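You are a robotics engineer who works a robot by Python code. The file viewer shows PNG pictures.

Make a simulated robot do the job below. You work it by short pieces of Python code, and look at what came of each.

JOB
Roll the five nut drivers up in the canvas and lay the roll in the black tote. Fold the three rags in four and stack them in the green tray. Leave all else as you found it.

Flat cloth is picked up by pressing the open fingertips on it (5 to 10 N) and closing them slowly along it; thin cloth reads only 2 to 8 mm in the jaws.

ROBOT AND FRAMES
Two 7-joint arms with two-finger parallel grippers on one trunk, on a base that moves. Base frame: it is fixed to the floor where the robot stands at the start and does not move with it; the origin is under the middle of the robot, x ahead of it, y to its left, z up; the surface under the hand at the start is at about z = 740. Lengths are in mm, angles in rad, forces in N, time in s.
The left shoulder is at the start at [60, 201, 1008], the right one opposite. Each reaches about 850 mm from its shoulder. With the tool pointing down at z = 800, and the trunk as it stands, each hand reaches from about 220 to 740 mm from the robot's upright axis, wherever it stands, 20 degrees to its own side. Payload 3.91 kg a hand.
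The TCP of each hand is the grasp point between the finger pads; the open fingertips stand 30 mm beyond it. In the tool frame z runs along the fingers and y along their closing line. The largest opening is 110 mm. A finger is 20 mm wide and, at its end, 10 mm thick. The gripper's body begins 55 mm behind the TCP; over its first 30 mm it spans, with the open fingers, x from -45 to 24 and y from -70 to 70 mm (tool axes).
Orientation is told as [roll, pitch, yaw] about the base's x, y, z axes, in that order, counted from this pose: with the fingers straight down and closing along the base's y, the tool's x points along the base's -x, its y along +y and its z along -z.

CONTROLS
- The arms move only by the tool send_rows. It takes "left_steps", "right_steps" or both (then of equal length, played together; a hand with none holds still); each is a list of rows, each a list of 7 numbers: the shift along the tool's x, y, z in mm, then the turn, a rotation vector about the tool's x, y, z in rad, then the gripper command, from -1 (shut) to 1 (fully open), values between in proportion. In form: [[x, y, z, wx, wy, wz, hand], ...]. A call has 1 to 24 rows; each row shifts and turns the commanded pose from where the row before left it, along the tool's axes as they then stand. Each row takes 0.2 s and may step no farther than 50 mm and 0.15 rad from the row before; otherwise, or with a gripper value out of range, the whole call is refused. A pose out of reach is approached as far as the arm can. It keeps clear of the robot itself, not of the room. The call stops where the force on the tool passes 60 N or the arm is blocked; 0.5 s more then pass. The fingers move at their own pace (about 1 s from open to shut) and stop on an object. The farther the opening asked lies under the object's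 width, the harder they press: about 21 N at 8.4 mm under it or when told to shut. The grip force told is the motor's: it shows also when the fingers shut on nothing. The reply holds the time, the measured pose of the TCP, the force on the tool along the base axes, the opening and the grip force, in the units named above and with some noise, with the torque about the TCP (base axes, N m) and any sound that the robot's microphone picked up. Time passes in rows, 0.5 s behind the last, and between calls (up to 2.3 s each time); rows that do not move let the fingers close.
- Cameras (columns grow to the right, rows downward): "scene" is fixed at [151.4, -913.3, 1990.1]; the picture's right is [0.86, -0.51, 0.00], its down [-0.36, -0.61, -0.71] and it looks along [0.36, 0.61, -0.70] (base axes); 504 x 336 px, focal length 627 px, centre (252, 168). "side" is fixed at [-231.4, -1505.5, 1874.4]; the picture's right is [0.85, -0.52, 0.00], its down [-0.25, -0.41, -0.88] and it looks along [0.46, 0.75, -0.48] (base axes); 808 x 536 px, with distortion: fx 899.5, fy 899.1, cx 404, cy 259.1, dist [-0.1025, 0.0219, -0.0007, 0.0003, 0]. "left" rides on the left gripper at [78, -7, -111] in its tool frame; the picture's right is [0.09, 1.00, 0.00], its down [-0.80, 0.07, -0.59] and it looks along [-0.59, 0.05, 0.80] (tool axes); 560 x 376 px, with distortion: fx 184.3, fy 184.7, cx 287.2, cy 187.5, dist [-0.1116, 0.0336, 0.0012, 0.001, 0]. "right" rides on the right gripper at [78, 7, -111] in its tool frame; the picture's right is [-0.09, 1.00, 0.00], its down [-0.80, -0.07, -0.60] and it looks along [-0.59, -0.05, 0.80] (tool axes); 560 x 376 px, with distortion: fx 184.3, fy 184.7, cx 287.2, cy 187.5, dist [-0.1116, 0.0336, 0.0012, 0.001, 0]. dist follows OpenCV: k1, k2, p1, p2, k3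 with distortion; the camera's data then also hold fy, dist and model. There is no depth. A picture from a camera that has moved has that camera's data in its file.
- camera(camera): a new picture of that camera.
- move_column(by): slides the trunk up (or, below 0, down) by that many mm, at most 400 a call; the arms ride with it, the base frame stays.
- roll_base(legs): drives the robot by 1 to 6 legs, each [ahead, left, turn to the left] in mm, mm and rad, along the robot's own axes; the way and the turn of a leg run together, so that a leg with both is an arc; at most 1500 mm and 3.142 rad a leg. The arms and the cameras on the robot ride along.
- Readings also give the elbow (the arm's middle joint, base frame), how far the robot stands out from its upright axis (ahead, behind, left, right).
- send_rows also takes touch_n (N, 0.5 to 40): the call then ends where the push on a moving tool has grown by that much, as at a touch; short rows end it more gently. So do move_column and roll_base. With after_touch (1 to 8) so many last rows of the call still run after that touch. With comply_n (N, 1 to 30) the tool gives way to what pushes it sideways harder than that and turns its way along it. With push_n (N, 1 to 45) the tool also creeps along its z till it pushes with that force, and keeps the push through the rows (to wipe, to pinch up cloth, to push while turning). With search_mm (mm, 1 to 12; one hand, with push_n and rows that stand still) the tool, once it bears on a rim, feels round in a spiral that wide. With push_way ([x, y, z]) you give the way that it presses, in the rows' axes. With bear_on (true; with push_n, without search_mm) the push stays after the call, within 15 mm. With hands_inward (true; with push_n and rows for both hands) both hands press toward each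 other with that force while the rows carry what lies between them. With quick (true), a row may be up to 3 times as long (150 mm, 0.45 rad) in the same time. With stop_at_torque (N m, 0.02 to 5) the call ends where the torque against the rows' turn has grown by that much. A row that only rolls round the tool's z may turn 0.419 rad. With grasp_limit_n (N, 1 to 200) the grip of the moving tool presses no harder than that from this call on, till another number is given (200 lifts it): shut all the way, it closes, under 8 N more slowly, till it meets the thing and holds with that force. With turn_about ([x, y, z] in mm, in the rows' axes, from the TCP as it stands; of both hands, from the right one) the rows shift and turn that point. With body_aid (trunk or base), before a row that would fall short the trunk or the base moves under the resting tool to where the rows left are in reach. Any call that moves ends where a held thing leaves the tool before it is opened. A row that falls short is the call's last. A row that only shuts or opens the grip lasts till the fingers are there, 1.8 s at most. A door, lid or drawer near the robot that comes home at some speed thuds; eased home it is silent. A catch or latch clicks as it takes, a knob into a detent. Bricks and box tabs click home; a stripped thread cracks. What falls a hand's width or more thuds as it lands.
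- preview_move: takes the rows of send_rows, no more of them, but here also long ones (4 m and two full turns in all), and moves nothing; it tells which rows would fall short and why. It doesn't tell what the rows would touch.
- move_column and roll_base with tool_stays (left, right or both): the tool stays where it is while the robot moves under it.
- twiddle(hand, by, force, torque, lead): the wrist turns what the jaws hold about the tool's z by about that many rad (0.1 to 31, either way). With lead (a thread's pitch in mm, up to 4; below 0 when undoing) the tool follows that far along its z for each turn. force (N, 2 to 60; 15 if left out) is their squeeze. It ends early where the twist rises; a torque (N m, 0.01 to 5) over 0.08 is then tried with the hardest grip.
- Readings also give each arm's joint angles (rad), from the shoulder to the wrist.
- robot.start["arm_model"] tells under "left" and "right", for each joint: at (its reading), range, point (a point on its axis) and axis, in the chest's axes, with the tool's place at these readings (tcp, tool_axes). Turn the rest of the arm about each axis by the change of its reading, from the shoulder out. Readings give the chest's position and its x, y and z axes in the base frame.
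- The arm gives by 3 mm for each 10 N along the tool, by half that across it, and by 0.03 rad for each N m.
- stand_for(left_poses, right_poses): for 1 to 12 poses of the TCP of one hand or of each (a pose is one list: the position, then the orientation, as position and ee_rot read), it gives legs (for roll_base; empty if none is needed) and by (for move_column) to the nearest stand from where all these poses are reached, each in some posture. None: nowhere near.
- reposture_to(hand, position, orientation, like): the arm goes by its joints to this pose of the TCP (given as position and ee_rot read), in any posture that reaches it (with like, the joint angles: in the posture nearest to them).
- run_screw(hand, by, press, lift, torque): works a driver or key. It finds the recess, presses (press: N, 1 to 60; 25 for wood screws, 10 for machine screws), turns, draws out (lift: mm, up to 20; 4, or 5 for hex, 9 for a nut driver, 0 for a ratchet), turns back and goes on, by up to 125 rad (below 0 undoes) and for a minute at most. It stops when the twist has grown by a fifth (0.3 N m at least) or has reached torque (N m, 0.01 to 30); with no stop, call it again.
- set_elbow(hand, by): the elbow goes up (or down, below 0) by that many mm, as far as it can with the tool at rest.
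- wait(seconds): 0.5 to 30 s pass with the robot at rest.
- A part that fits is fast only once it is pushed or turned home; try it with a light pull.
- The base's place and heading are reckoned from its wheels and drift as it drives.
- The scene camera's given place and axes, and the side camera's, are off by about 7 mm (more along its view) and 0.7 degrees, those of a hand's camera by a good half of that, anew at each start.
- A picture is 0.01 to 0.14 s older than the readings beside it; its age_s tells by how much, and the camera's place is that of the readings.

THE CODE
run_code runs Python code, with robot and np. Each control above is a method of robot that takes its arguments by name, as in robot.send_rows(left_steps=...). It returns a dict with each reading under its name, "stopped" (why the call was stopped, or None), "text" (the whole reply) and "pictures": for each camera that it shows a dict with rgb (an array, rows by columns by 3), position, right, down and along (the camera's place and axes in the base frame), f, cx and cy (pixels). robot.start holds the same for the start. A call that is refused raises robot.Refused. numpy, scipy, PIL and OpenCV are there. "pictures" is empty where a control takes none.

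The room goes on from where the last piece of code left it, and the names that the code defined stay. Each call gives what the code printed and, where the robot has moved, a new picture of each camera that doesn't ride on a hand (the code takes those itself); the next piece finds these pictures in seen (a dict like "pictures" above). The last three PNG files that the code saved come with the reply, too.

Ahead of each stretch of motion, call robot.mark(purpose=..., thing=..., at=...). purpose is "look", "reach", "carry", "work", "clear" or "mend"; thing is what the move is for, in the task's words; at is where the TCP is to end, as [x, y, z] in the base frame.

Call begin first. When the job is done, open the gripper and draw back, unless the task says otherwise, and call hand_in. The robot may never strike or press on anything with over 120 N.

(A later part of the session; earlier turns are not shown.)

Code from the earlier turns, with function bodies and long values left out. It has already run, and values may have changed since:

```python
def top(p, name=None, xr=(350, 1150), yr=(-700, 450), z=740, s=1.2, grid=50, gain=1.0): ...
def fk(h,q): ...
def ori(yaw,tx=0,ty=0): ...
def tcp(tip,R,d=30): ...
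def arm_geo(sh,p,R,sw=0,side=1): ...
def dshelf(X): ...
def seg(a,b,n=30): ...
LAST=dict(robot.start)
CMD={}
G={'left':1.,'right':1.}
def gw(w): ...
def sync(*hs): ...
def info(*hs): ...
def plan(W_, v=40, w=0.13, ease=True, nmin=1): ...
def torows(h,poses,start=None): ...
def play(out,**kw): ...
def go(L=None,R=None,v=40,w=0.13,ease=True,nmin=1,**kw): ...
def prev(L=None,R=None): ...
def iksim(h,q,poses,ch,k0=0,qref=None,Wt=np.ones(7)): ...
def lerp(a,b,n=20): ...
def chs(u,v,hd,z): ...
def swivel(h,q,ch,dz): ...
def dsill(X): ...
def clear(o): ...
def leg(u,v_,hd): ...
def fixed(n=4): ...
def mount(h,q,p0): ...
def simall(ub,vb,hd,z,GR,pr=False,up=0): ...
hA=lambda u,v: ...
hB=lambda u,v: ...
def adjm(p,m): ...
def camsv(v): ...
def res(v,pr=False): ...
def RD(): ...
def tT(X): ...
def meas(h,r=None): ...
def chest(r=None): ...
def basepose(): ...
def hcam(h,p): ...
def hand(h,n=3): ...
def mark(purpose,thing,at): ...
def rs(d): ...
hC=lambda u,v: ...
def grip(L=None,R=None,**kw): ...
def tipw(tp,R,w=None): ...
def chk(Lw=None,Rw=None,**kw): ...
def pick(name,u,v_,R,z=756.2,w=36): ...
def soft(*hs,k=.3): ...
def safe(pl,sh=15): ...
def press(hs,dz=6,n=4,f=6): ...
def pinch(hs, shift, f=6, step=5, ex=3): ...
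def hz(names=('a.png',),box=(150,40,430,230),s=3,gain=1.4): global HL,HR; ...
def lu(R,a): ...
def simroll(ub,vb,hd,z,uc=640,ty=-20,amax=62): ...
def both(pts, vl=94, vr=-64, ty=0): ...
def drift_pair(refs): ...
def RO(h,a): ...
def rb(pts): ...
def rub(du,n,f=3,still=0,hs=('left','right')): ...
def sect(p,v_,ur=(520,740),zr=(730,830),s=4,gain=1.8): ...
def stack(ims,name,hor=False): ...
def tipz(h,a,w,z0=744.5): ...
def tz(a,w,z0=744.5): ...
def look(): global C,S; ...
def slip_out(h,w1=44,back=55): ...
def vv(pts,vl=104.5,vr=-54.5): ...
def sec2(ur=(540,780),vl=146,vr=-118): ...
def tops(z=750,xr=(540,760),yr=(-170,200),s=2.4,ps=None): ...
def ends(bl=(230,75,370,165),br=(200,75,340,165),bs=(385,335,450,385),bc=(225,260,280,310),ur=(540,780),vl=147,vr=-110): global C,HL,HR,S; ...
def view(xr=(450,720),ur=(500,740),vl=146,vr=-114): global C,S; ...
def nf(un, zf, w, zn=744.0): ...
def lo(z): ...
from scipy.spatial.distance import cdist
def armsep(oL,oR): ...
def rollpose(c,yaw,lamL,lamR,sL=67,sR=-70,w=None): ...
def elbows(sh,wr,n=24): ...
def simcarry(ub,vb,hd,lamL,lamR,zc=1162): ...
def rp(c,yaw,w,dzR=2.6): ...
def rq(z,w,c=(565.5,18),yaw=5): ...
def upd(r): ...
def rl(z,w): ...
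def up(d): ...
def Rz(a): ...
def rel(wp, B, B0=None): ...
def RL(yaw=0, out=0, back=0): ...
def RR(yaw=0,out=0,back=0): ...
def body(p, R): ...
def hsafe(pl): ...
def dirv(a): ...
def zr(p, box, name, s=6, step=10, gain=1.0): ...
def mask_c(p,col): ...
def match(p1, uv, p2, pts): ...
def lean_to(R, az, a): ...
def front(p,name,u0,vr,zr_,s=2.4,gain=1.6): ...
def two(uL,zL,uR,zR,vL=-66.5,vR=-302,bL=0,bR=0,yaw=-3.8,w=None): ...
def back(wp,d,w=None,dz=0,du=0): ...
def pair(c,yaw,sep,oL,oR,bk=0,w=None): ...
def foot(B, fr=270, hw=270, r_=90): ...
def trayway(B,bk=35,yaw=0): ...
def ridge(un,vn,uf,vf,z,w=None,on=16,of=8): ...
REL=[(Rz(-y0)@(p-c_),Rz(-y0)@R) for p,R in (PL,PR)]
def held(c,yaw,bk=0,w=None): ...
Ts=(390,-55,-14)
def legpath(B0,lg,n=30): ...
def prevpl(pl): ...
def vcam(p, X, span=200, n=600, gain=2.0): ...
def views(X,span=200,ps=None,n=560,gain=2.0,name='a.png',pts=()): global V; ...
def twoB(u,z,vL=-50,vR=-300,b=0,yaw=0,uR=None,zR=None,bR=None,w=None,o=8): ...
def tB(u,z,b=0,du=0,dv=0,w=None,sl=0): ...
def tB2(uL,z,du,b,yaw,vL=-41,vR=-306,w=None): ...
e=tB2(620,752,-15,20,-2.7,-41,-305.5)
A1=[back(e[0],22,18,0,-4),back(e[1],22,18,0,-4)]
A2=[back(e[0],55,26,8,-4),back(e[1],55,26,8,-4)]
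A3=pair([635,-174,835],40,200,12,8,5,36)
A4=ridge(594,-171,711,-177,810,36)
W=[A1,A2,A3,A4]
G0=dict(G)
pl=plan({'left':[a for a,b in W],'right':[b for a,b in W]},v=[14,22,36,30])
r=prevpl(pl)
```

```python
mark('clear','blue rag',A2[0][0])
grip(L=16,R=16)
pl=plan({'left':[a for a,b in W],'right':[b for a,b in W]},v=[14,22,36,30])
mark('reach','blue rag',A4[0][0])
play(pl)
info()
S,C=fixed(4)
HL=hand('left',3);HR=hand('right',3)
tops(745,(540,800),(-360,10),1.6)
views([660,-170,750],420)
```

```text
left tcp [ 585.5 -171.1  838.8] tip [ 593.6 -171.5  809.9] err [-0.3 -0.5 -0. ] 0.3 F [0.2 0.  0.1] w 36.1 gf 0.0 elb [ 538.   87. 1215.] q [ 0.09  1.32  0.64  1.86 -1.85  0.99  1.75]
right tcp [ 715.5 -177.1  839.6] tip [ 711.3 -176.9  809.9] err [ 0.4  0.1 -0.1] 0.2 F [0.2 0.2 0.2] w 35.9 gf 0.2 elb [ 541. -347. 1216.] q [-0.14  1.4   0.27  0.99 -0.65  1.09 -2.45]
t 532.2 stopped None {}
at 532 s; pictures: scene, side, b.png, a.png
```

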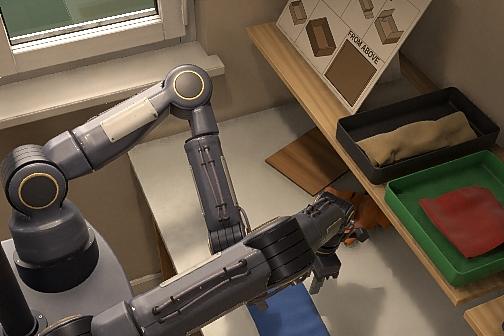

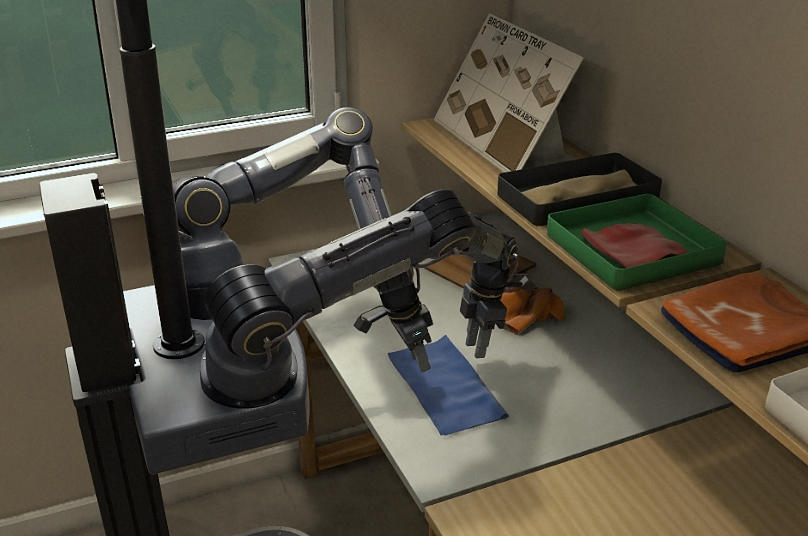

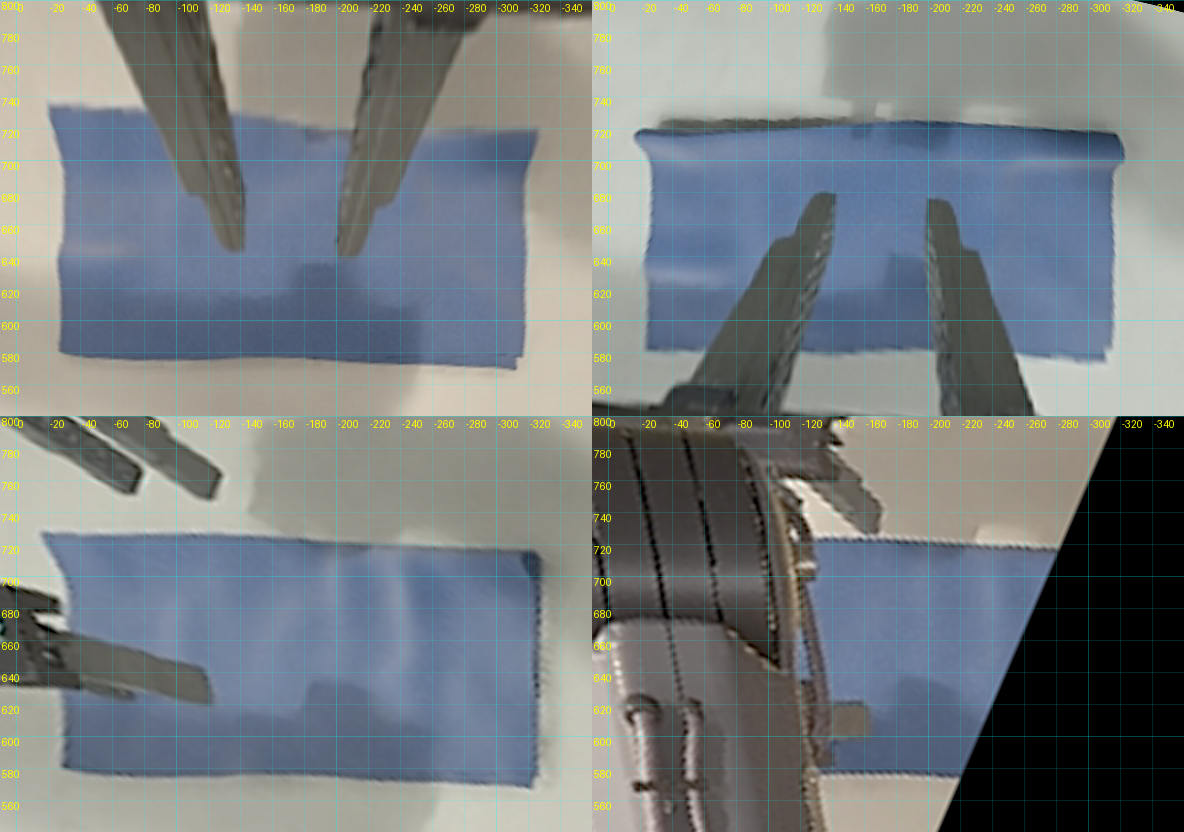

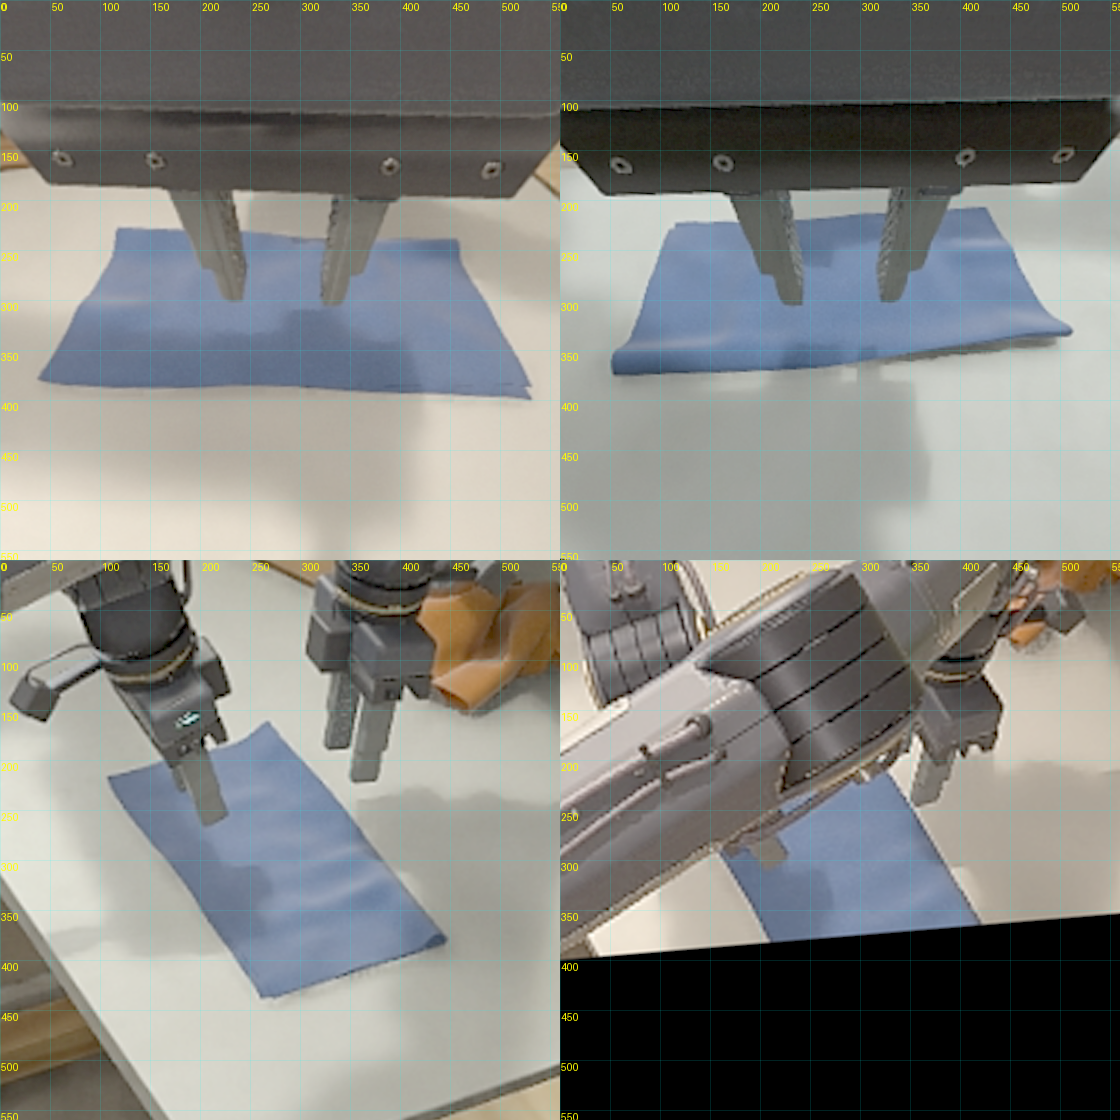

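```python
a,_=ridge(597,-171,702,-172,772,40)
_,b=ridge(597,-171,702,-172,749,36)
pl=plan({'left':[a],'right':[b]},v=16)
safe(pl);hsafe(pl)
mark('reach','blue rag',b[0])
play(pl)
mark('work','blue rag',b[0]-[0,0,6])
press(['right']);info('right')
pinch(['right'],{});info('right')
_,b2=ridge(597,-171,702,-172,770)
go(None,[b2],v=9)
info()
S,C=fixed(4)
HL=hand('left',3);HR=hand('right',3)
tops(745,(540,800),(-360,10),1.6)
views([630,-170,750],260)
```

```text
left 5 {'shelf': 251, 'elbv': 87, 'sill': 350, 'err': 0, 'elb': [547.0, 79.0, 1185.0], 'q': [0.09, 1.41, 0.59, 1.8, -1.93, 0.97, 1.82]}
right 5 {'shelf': 54, 'elbv': -333, 'sill': 575, 'err': 0, 'elb': [548.0, -333.0, 1172.0], 'q': [-0.13, 1.53, 0.25, 0.93, -0.68, 1.02, -2.48]}
left hand to shelf+bins 253.0 lowest body z 847.0 max v -98.0
right hand to shelf+bins 42.0 lowest body z 830.0 max v -102.0
hand-hand 59.0
right tcp [ 706.3 -171.8  771.9] tip [ 702.1 -171.7  742.2] err [0. 0. 0.] 0.1 F [-0.9 -0.   6.7] w 36.1 gf 0.0 elb [ 546. -333. 1169.] q [-0.13  1.54  0.25  0.92 -0.68  1.01 -2.48]
t 534.7 stopped None {}
right tcp [ 706.6 -171.8  771.9] tip [ 702.5 -171.6  742.2] err [0. 0. 0.] 0.3 F [ 0.8 -0.2  4.5] w 4.2 gf 20.5 elb [ 547. -334. 1170.] q [-0.13  1.54  0.25  0.93 -0.68  1.   -2.48]
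t 539.0 stopped None {}
left tcp [ 588.7 -171.5  801. ] tip [ 596.8 -171.6  772.1] err [-0.1 -0.6  0.2] 0.3 F [ 0.1 -0.1  0. ] w 38.9 gf 0.0 elb [ 545.   80. 1184.] q [ 0.1   1.42  0.6   1.8  -1.94  0.98  1.81]
right tcp [ 705.3 -172.4  797.9] tip [ 701.1 -172.2  768.2] err [-0.8 -0.4 -1.8] 0.4 F [0.2 0.1 0. ] w 4.2 gf 21.1 elb [ 544. -340. 1191.] q [-0.14  1.48  0.26  0.98 -0.67  1.02 -2.47]
t 540.3 stopped None {}
at 540 s; pictures: scene, side, b.png, a.png
```

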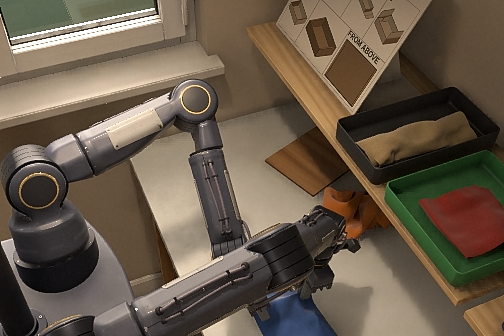

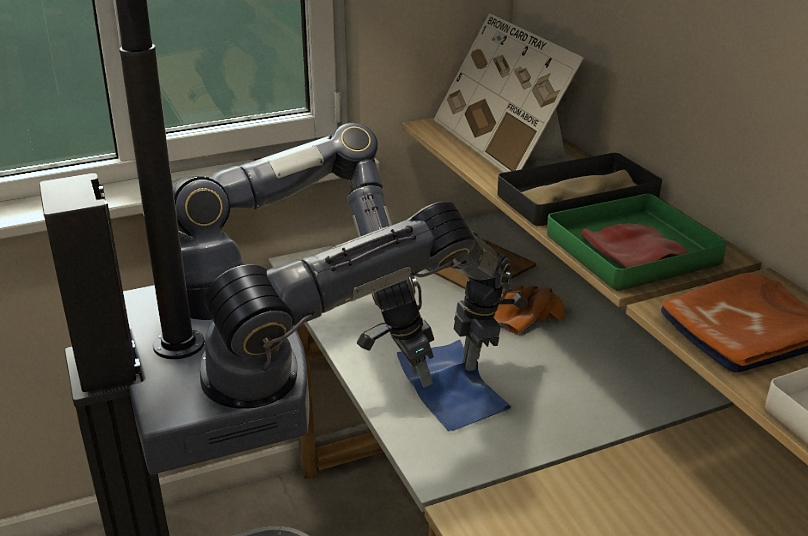

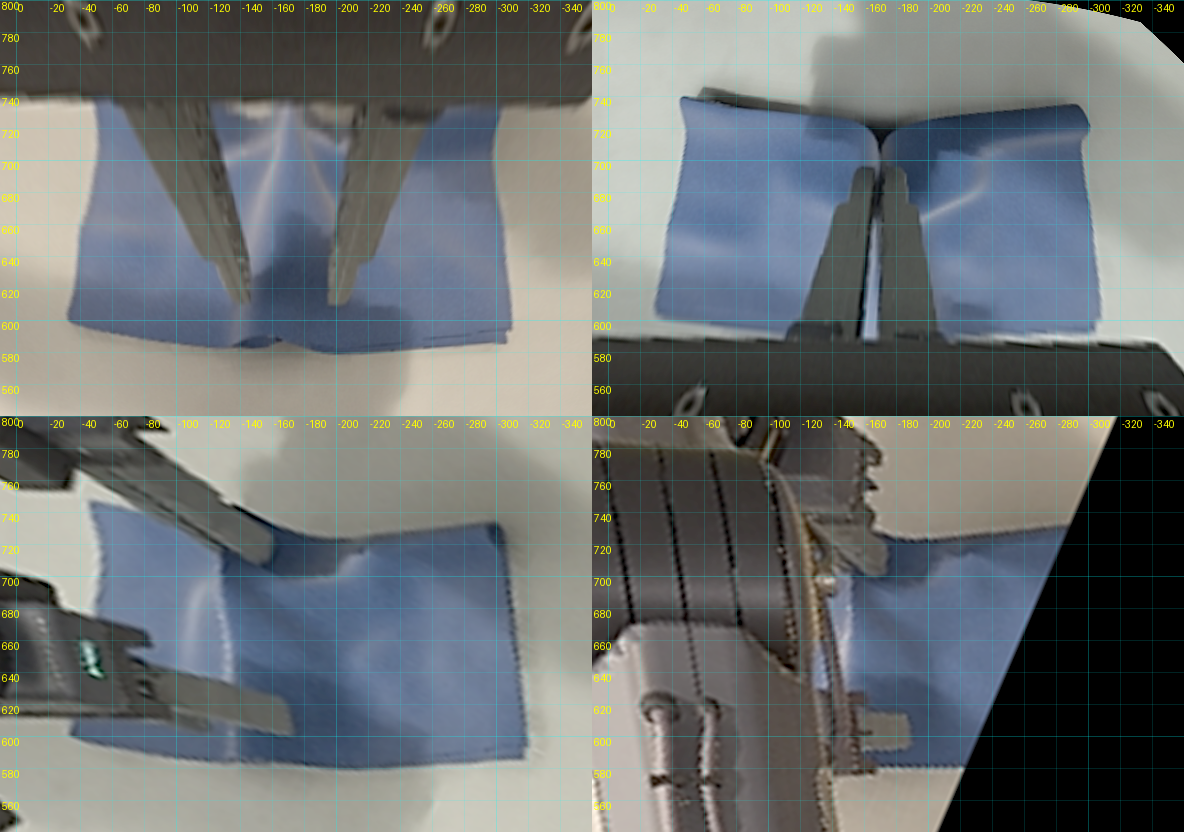

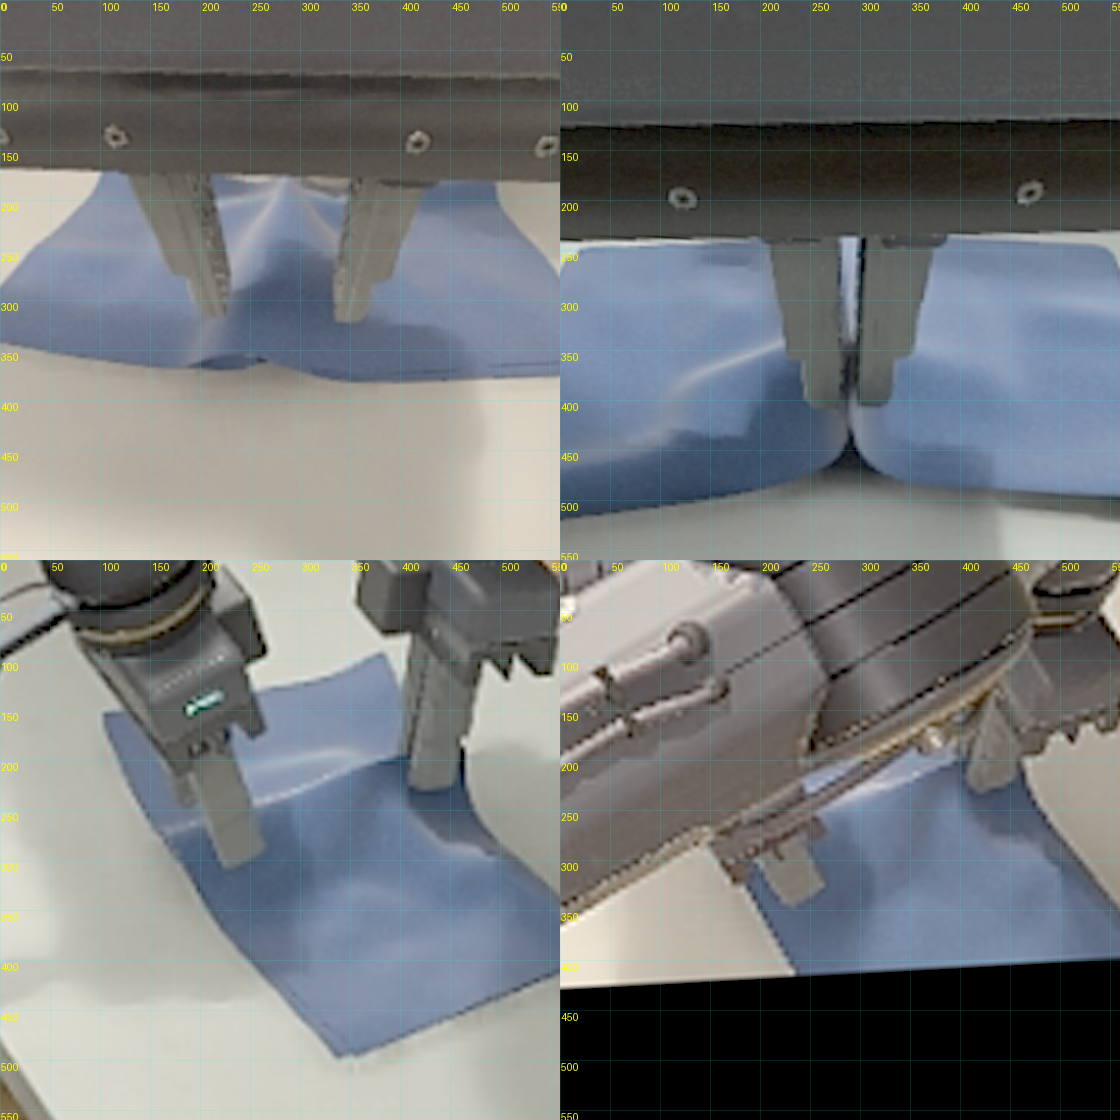

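```python
HL=hand('left',6);S,C=fixed(6)
views([600,-165,750],130,ps=(HL,S),n=600,gain=2.2)
top(HL,'b.png',(560,680),(-330,-10),742,3.6,10,1.8)
```

```text
at 540 s; pictures: a.png, b.png
```

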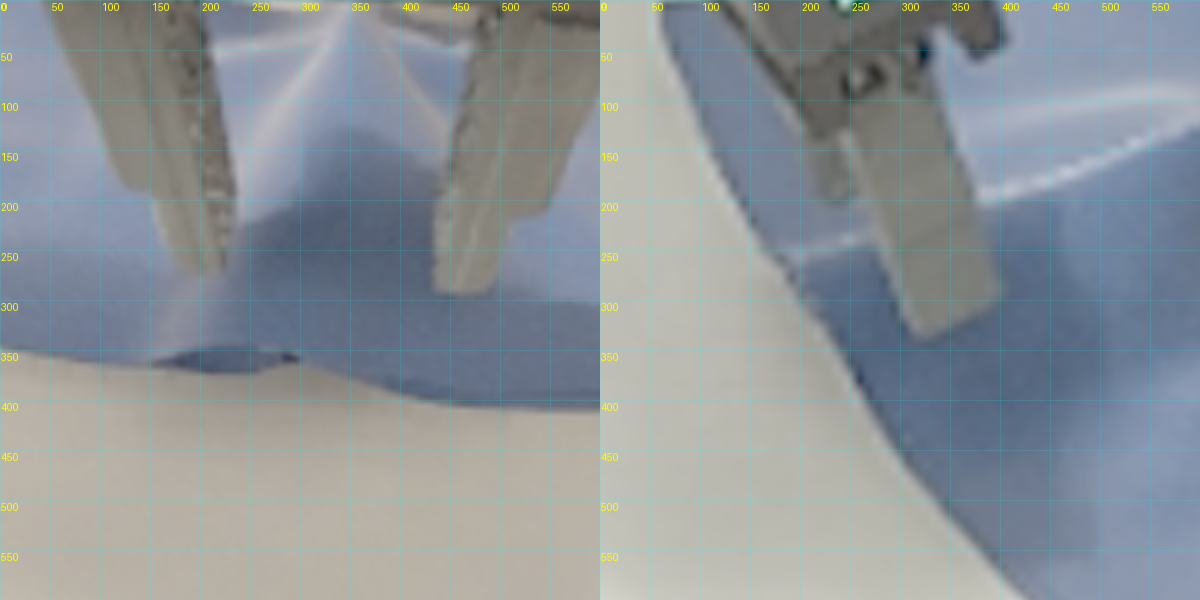

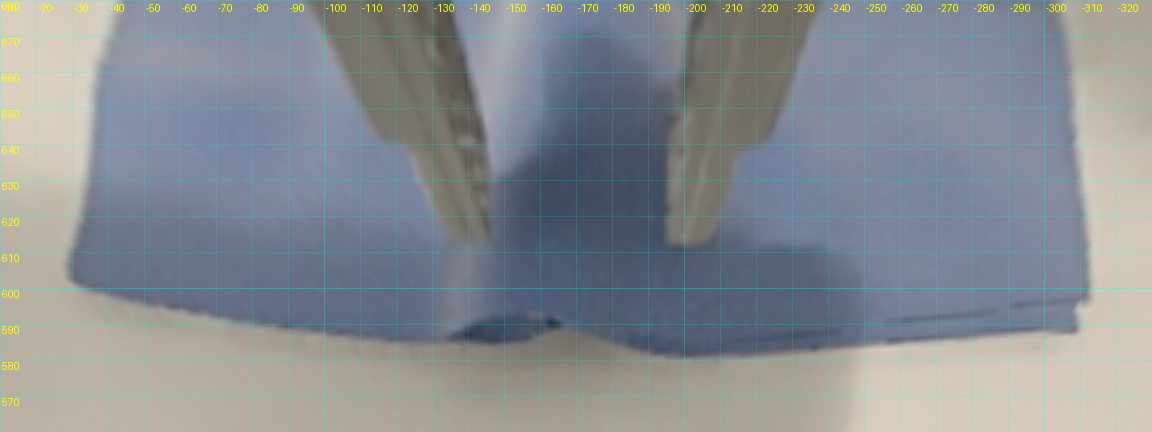

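```python
a,_=ridge(603,-169,702,-172,749,54)
pl=plan({'left':[a]},v=8)
safe(pl)
print(min(cdist(body(*x[:2]),body(*CMD['right'])).min() for x in pl['left']))
mark('reach','blue rag',a[0])
play(pl)
mark('work','blue rag',a[0]-[0,0,6])
press(['left'],f=5);info('left')
pinch(['left'],{},f=5,step=6);info('left')
a2,_=ridge(603,-169,702,-172,762)
go([a2],None,v=9)
info()
S,C=fixed(4)
HL=hand('left',3);HR=hand('right',3)
tops(745,(540,800),(-360,10),1.6)
views([610,-170,760],200)
```

```text
left 4 {'shelf': 242, 'elbv': 80, 'sill': 341, 'err': 0, 'elb': [549.0, 79.0, 1166.0], 'q': [0.11, 1.47, 0.56, 1.75, -1.98, 0.94, 1.79]}
48.198787222061654
left tcp [ 596.2 -170.   774.1] tip [ 604.5 -170.3  745.3] err [0. 0. 0.] 0.1 F [-0.4  0.1  5. ] w 53.9 gf 0.1 elb [ 547.   76. 1166.] q [ 0.11  1.47  0.56  1.74 -1.98  0.94  1.8 ]
t 543.5 stopped None {}
left tcp [ 596.9 -169.7  774.1] tip [ 605.2 -169.8  745.3] err [0. 0. 0.] 0.2 F [0.4 1.4 6. ] w 4.0 gf 20.7 elb [ 547.   74. 1166.] q [ 0.1   1.47  0.55  1.74 -1.98  0.94  1.79]
t 548.3 stopped None {}
left tcp [ 593.6 -168.   789.7] tip [ 601.8 -168.2  760.9] err [-1.2  0.7 -1.1] 0.3 F [0.2 0.1 0. ] w 4.0 gf 21.0 elb [ 545.   79. 1179.] q [ 0.1   1.43  0.57  1.78 -1.96  0.95  1.79]
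right tcp [ 705.2 -172.4  797.8] tip [ 701.  -172.2  768.1] err [-0.9 -0.4 -1.9] 0.4 F [0.3 0.2 0.2] w 4.2 gf 21.0 elb [ 544. -340. 1191.] q [-0.14  1.48  0.26  0.98 -0.67  1.02 -2.47]
t 549.1 stopped None {}
at 549 s; pictures: scene, side, b.png, a.png
```

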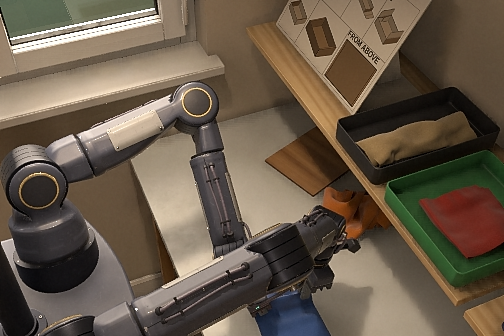

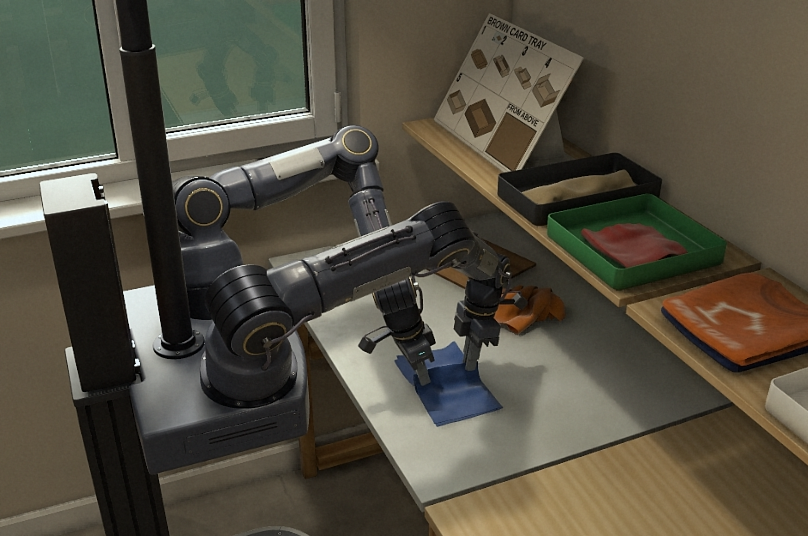

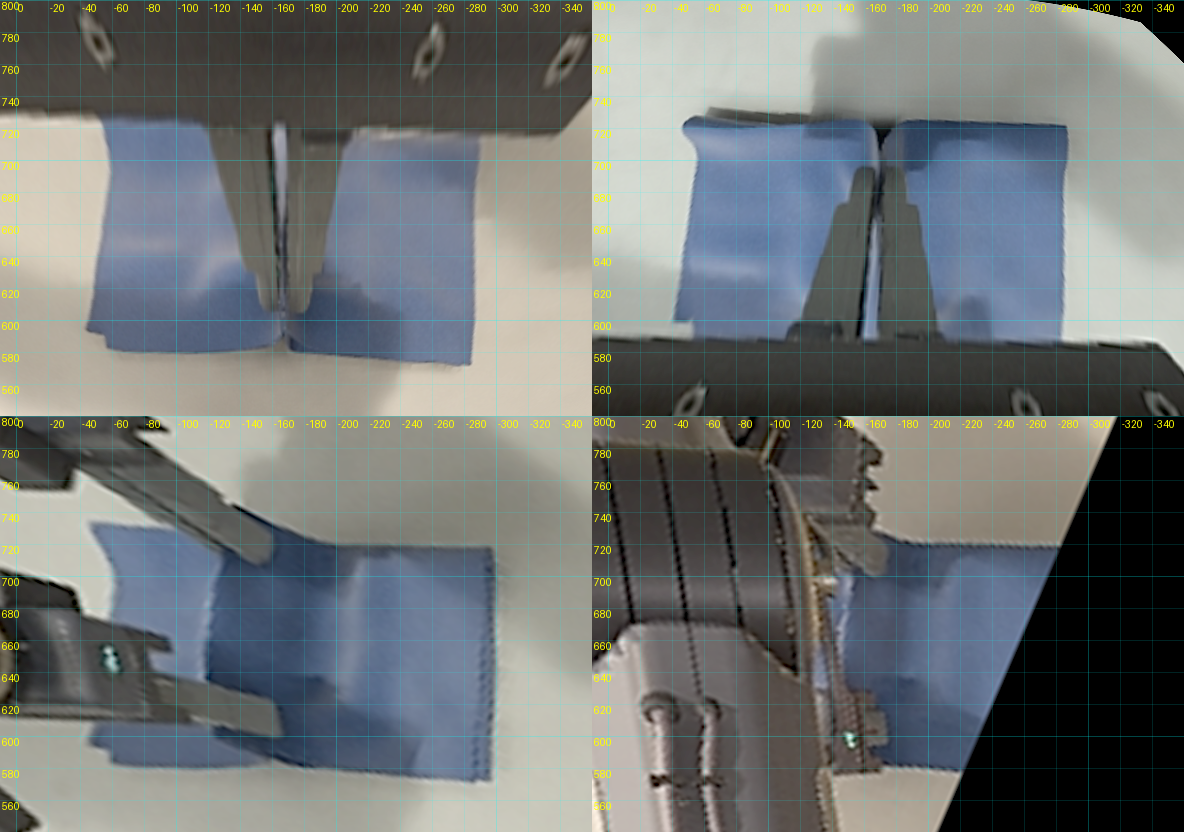

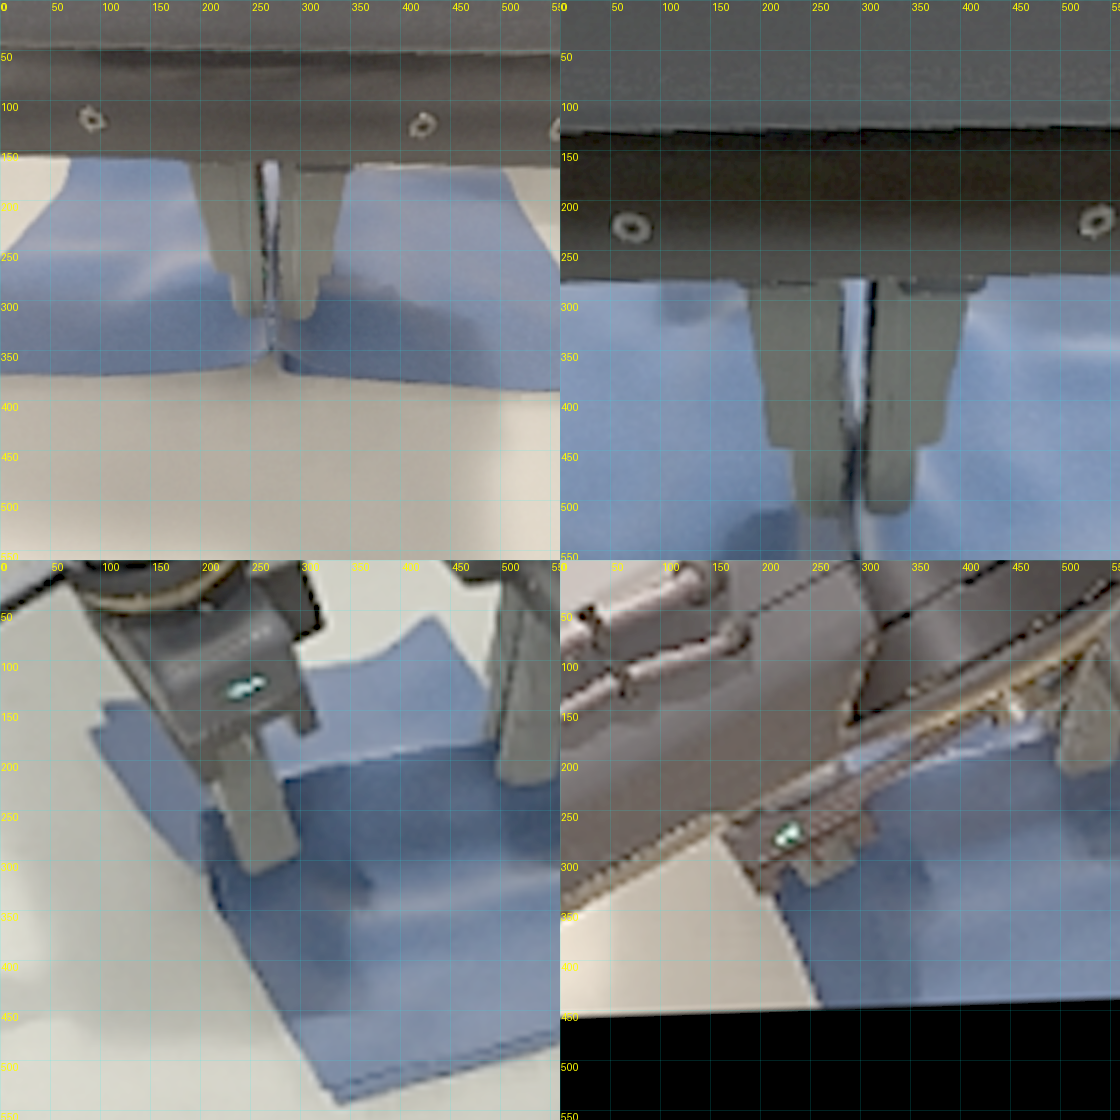

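```python
def mkrel(dzL=0):
    global REL
    P=[(CMD[h][0]+30*CMD[h][1][:,2],CMD[h][1]) for h in ('left','right')]
    P[0]=(P[0][0]+[0,0,dzL],P[0][1])
    c_=(P[0][0]+P[1][0])/2;d=P[0][0]-P[1][0];y0=np.degrees(np.arctan2(d[1],d[0]))%360-90
    REL=[(Rz(-y0)@(p-c_)+(-30*(Rz(-y0)@R)[:,2]),Rz(-y0)@R) for p,R in P]
    return c_,y0
print([(p.round(1),R.round(2)) for p,R in REL])
RELred=REL
c_,y0=mkrel(-1)
print(c_,y0,[(p.round(1),R.round(2)) for p,R in REL])
print([ (a[0]-CMD[h][0]).round(1) for a,h in zip(held(c_,y0),('left','right'))])
```

```text
[(array([-0. , 58.5, 23.9]), array([[-0.01,  1.  ,  0.  ],
       [ 0.96,  0.01, -0.28],
       [-0.28, -0.  , -0.96]])), (array([  0. , -54.4,  34.6]), array([[ 0.01, -1.  , -0.  ],
       [-0.99, -0.01,  0.14],
       [-0.14,  0.  , -0.99]]))]
[ 652.5 -170.5  765.5] 88.26429541107163 [(array([ 0. , 57.8, 24.3]), array([[ 0.  ,  1.  , -0.  ],
       [ 0.96, -0.  , -0.28],
       [-0.28,  0.  , -0.96]])), (array([  0.1, -53.7,  34.2]), array([[ 0.02, -1.  , -0.  ],
       [-0.99, -0.02,  0.14],
       [-0.14,  0.  , -0.99]]))]
[array([ 0.,  0., -1.]), array([0., 0., 0.])]
at 549 s; pictures: none, as the robot has not moved
```

```python
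W=[held(c_+[0,0,45],y0),held(c_+[-45,-5,165],y0-5),held([595,-205,1070],45),held([572,-250,1265],0)]
pl=plan({'left':[a for a,b in W],'right':[b for a,b in W]},v=[14,24,32,32],w=0.11)
safe(pl);hsafe(pl);r=prevpl(pl)
assert 'every row' in r['text']
mark('carry','blue rag',W[-1][0][0])
play(pl)
info()
S,C=fixed(4)
HL=hand('left',3);HR=hand('right',3)
views([572,-250,1210],300)
front(S,'b.png',572,(-380,-120),(1080,1320),3)
```

```text
left 23 {'shelf': 250, 'elbv': 183, 'sill': 347, 'err': 0, 'elb': [469.0, 125.0, 1349.0], 'q': [0.07, 0.85, 1.48, 1.28, -0.88, 1.77, -0.34]}
right 23 {'shelf': 62, 'elbv': -338, 'sill': 576, 'err': 0, 'elb': [291.0, -461.0, 1461.0], 'q': [-0.28, 0.25, 0.18, 1.35, -0.23, 1.65, -1.15]}
left hand to shelf+bins 220.0 lowest body z 843.0 max v -40.0
right hand to shelf+bins 39.0 lowest body z 856.0 max v -102.0
hand-hand 38.0
every row is in reach
left tcp [ 571.5 -192.4 1287.5] tip [ 571.5 -200.8 1258.7] err [-0.5 -0.2 -1.8] 0.2 F [-0.1 -0.2  0.3] w 4.0 gf 20.7 elb [ 468.  125. 1347.] q [ 0.08  0.86  1.5   1.29 -0.89  1.76 -0.33]
right tcp [ 571.  -303.5 1295.5] tip [ 570.8 -299.3 1265.8] err [-1.1  0.2 -3.7] 0.4 F [ 0.2 -0.1 -0.1] w 4.0 gf 20.9 elb [ 288. -464. 1462.] q [-0.27  0.24  0.19  1.36 -0.23  1.64 -1.15]
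t 554.9 stopped None {}
at 555 s; pictures: scene, side, a.png, b.png
```

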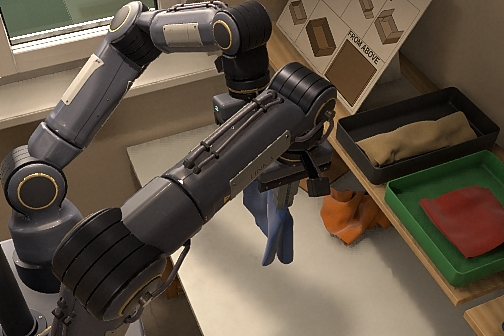

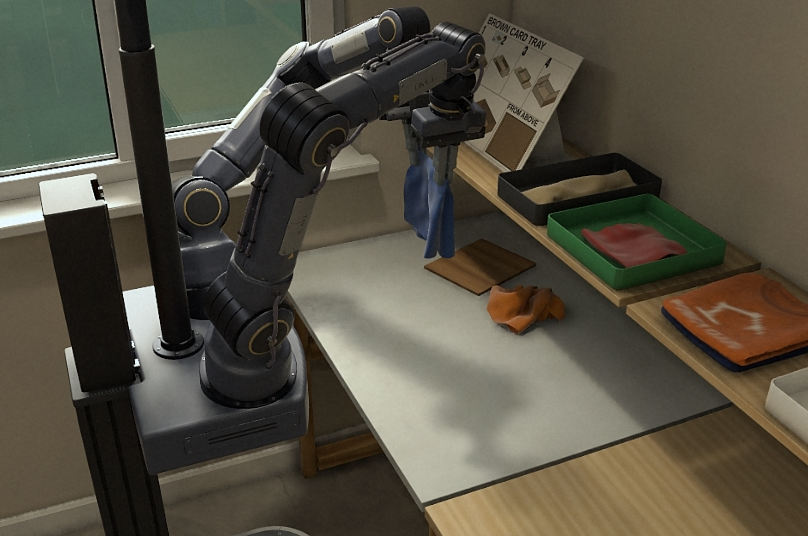

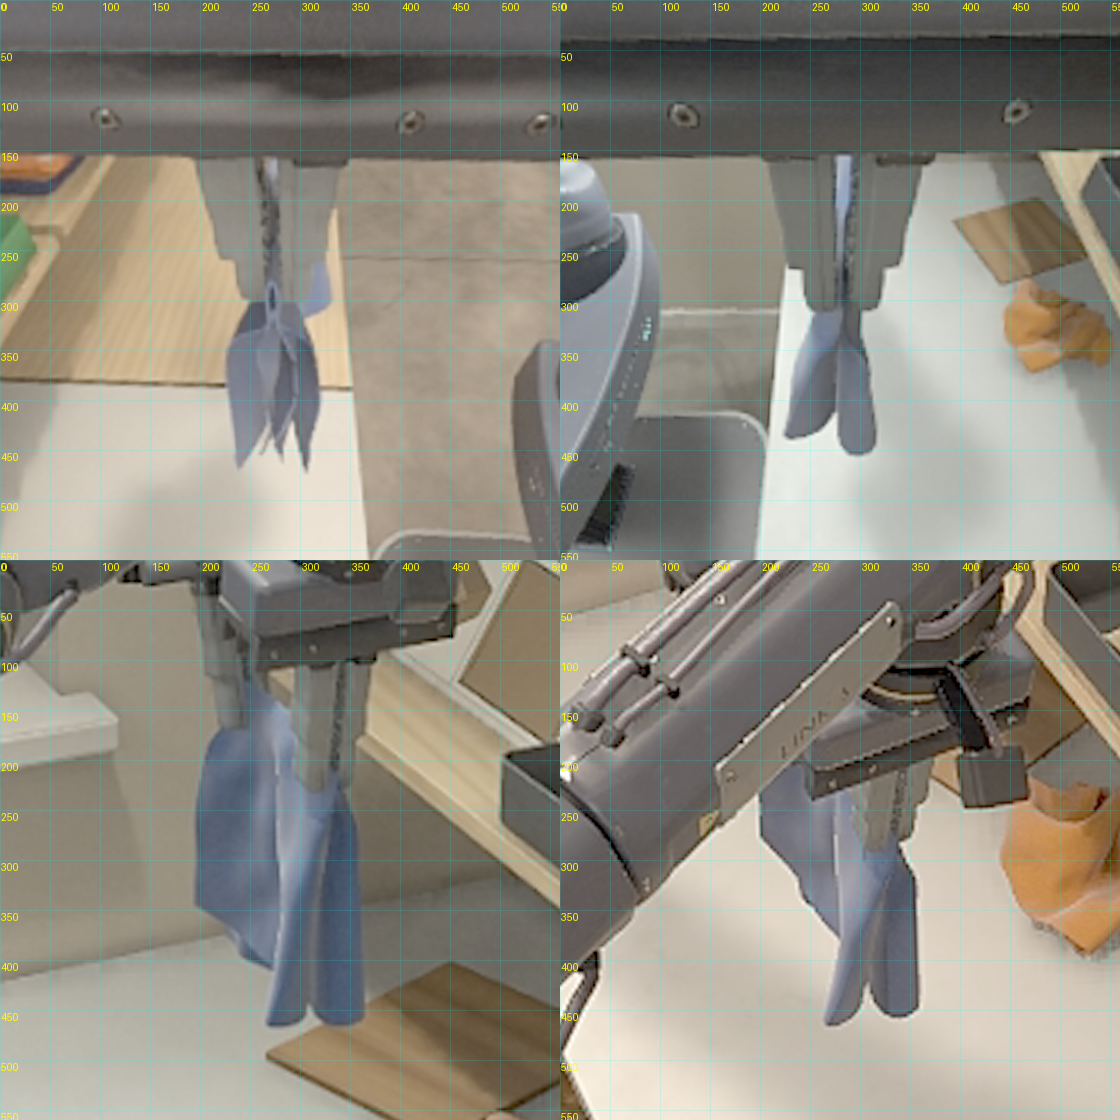

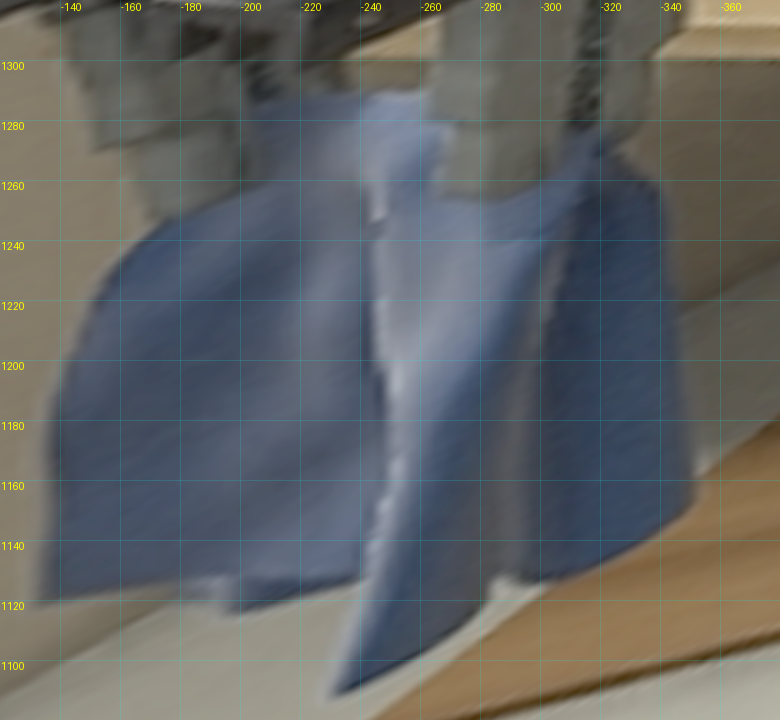

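```python
print(basepose(),Ts,leg(*Ts))
mark('carry','blue rag',[790,-190,1288])
upd(robot.roll_base(legs=[leg(*Ts)]));sync()
print(basepose());info()
S,C=fixed(4)
tops(1082,(820,1120),(-470,-170),1.8,ps=(S,C))
W=[held([865,-285,1265],-6,15),held([965,-320,1240],0,35),held([1036,-320,1227],0,35)]
pl=plan({'left':[a for a,b in W],'right':[b for a,b in W]},v=[26,22,16],w=0.1)
r=prevpl(pl)
for h in pl:print(clear(iksim(h,LAST[h+'_joint angles'],[(a,b) for a,b,_ in pl[h]],chest())))
```

```text
(np.float64(151.14313789709894), np.float64(-165.64078552074994), np.float64(-0.46369198123123745)) (390, -55, -14) [223.54828400603247, 140.15476089435242, -0.2362531434916253]
(np.float64(389.13570985585005), np.float64(-55.48291838245286), np.float64(-13.813608607779418))
left tcp [ 791.1 -176.5 1287.9] tip [ 789.1 -184.6 1259.1] err [0. 0. 0.] 0.0 F [-0.3 -0.  -0.1] w 4.0 gf 20.9 elb [ 764.  157. 1348.] q [ 0.08  0.86  1.5   1.29 -0.89  1.76 -0.33]
right tcp [ 765.  -284.9 1296.1] tip [ 765.8 -280.8 1266.4] err [0. 0. 0.] 0.0 F [0.3 0.  0. ] w 4.0 gf 20.9 elb [ 453. -375. 1462.] q [-0.27  0.24  0.19  1.36 -0.23  1.64 -1.14]
t 557.9 stopped None {}
every row is in reach
{'shelf': 194, 'elbv': 150, 'sill': 308, 'err': 0, 'elb': [781.0, 63.0, 1315.0], 'q': [-0.17, 1.07, 1.13, 0.86, -1.54, 1.34, -0.55]}
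{'shelf': 312, 'elbv': -375, 'sill': 680, 'err': 0, 'elb': [590.0, -390.0, 1396.0], 'q': [-0.07, 0.69, 0.19, 0.89, -0.28, 1.06, -1.72]}
at 559 s; pictures: scene, side, b.png
```

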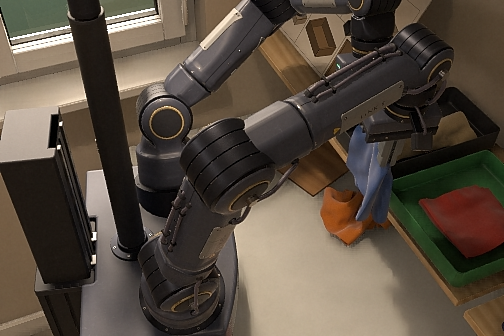

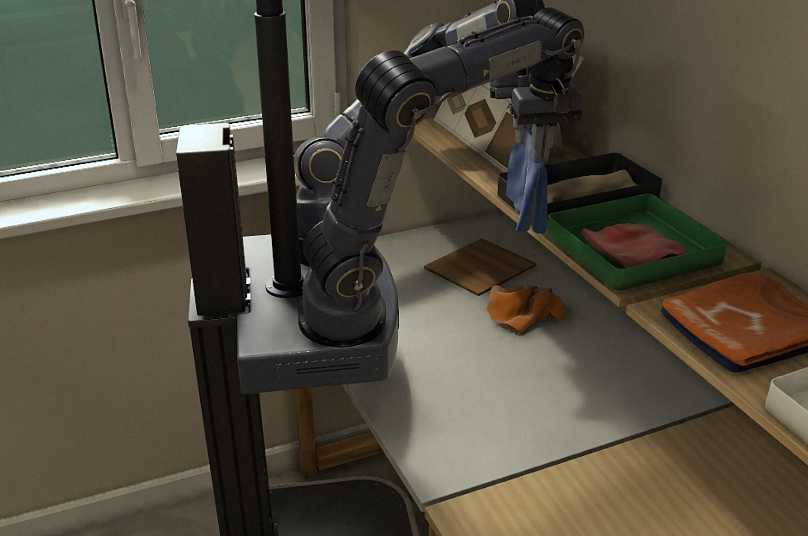

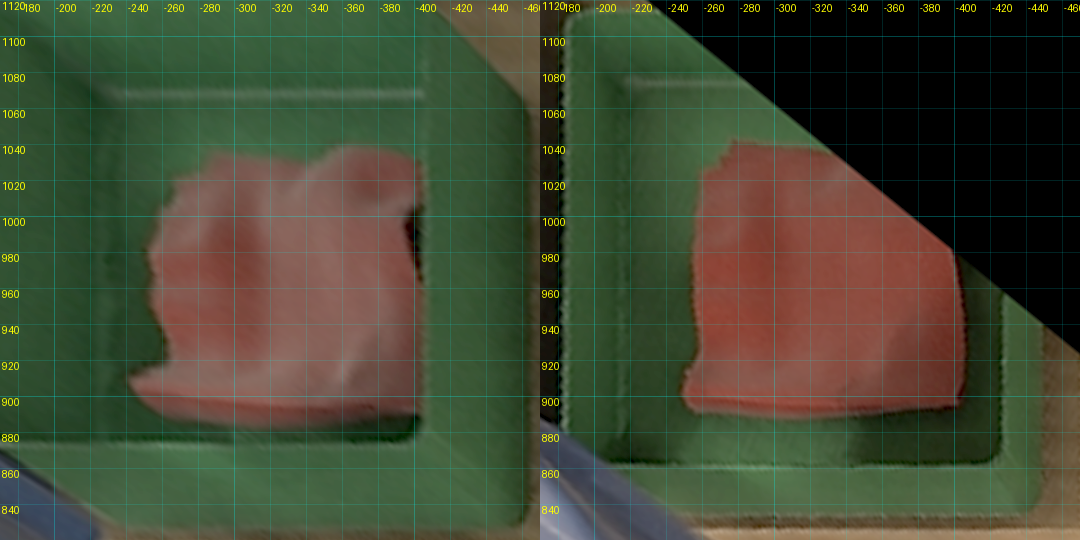

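```python
mark('carry','blue rag',W[-1][0][0])
play(pl)
info()
S,C=fixed(4)
HL=hand('left',3);HR=hand('right',3)
views([1030,-320,1140],320)
```

```text
left tcp [1022.5 -262.6 1246.8] tip [1039.  -270.9 1223.1] err [ 0.5 -0.4 -0.1] 0.2 F [ 0.6 -0.3  1. ] w 3.7 gf 21.2 elb [ 780.   65. 1316.] q [-0.17  1.06  1.13  0.87 -1.53  1.34 -0.54]
right tcp [1016.7 -374.5 1256.4] tip [1033.7 -370.5 1232. ] err [ 0.2 -0.8  1.3] 0.4 F [ 0.2  0.1 -0.1] w 4.0 gf 21.3 elb [ 586. -391. 1399.] q [-0.07  0.67  0.19  0.9  -0.29  1.05 -1.7 ]
t 563.1 stopped None {}
at 564 s; pictures: scene, side, a.png
```

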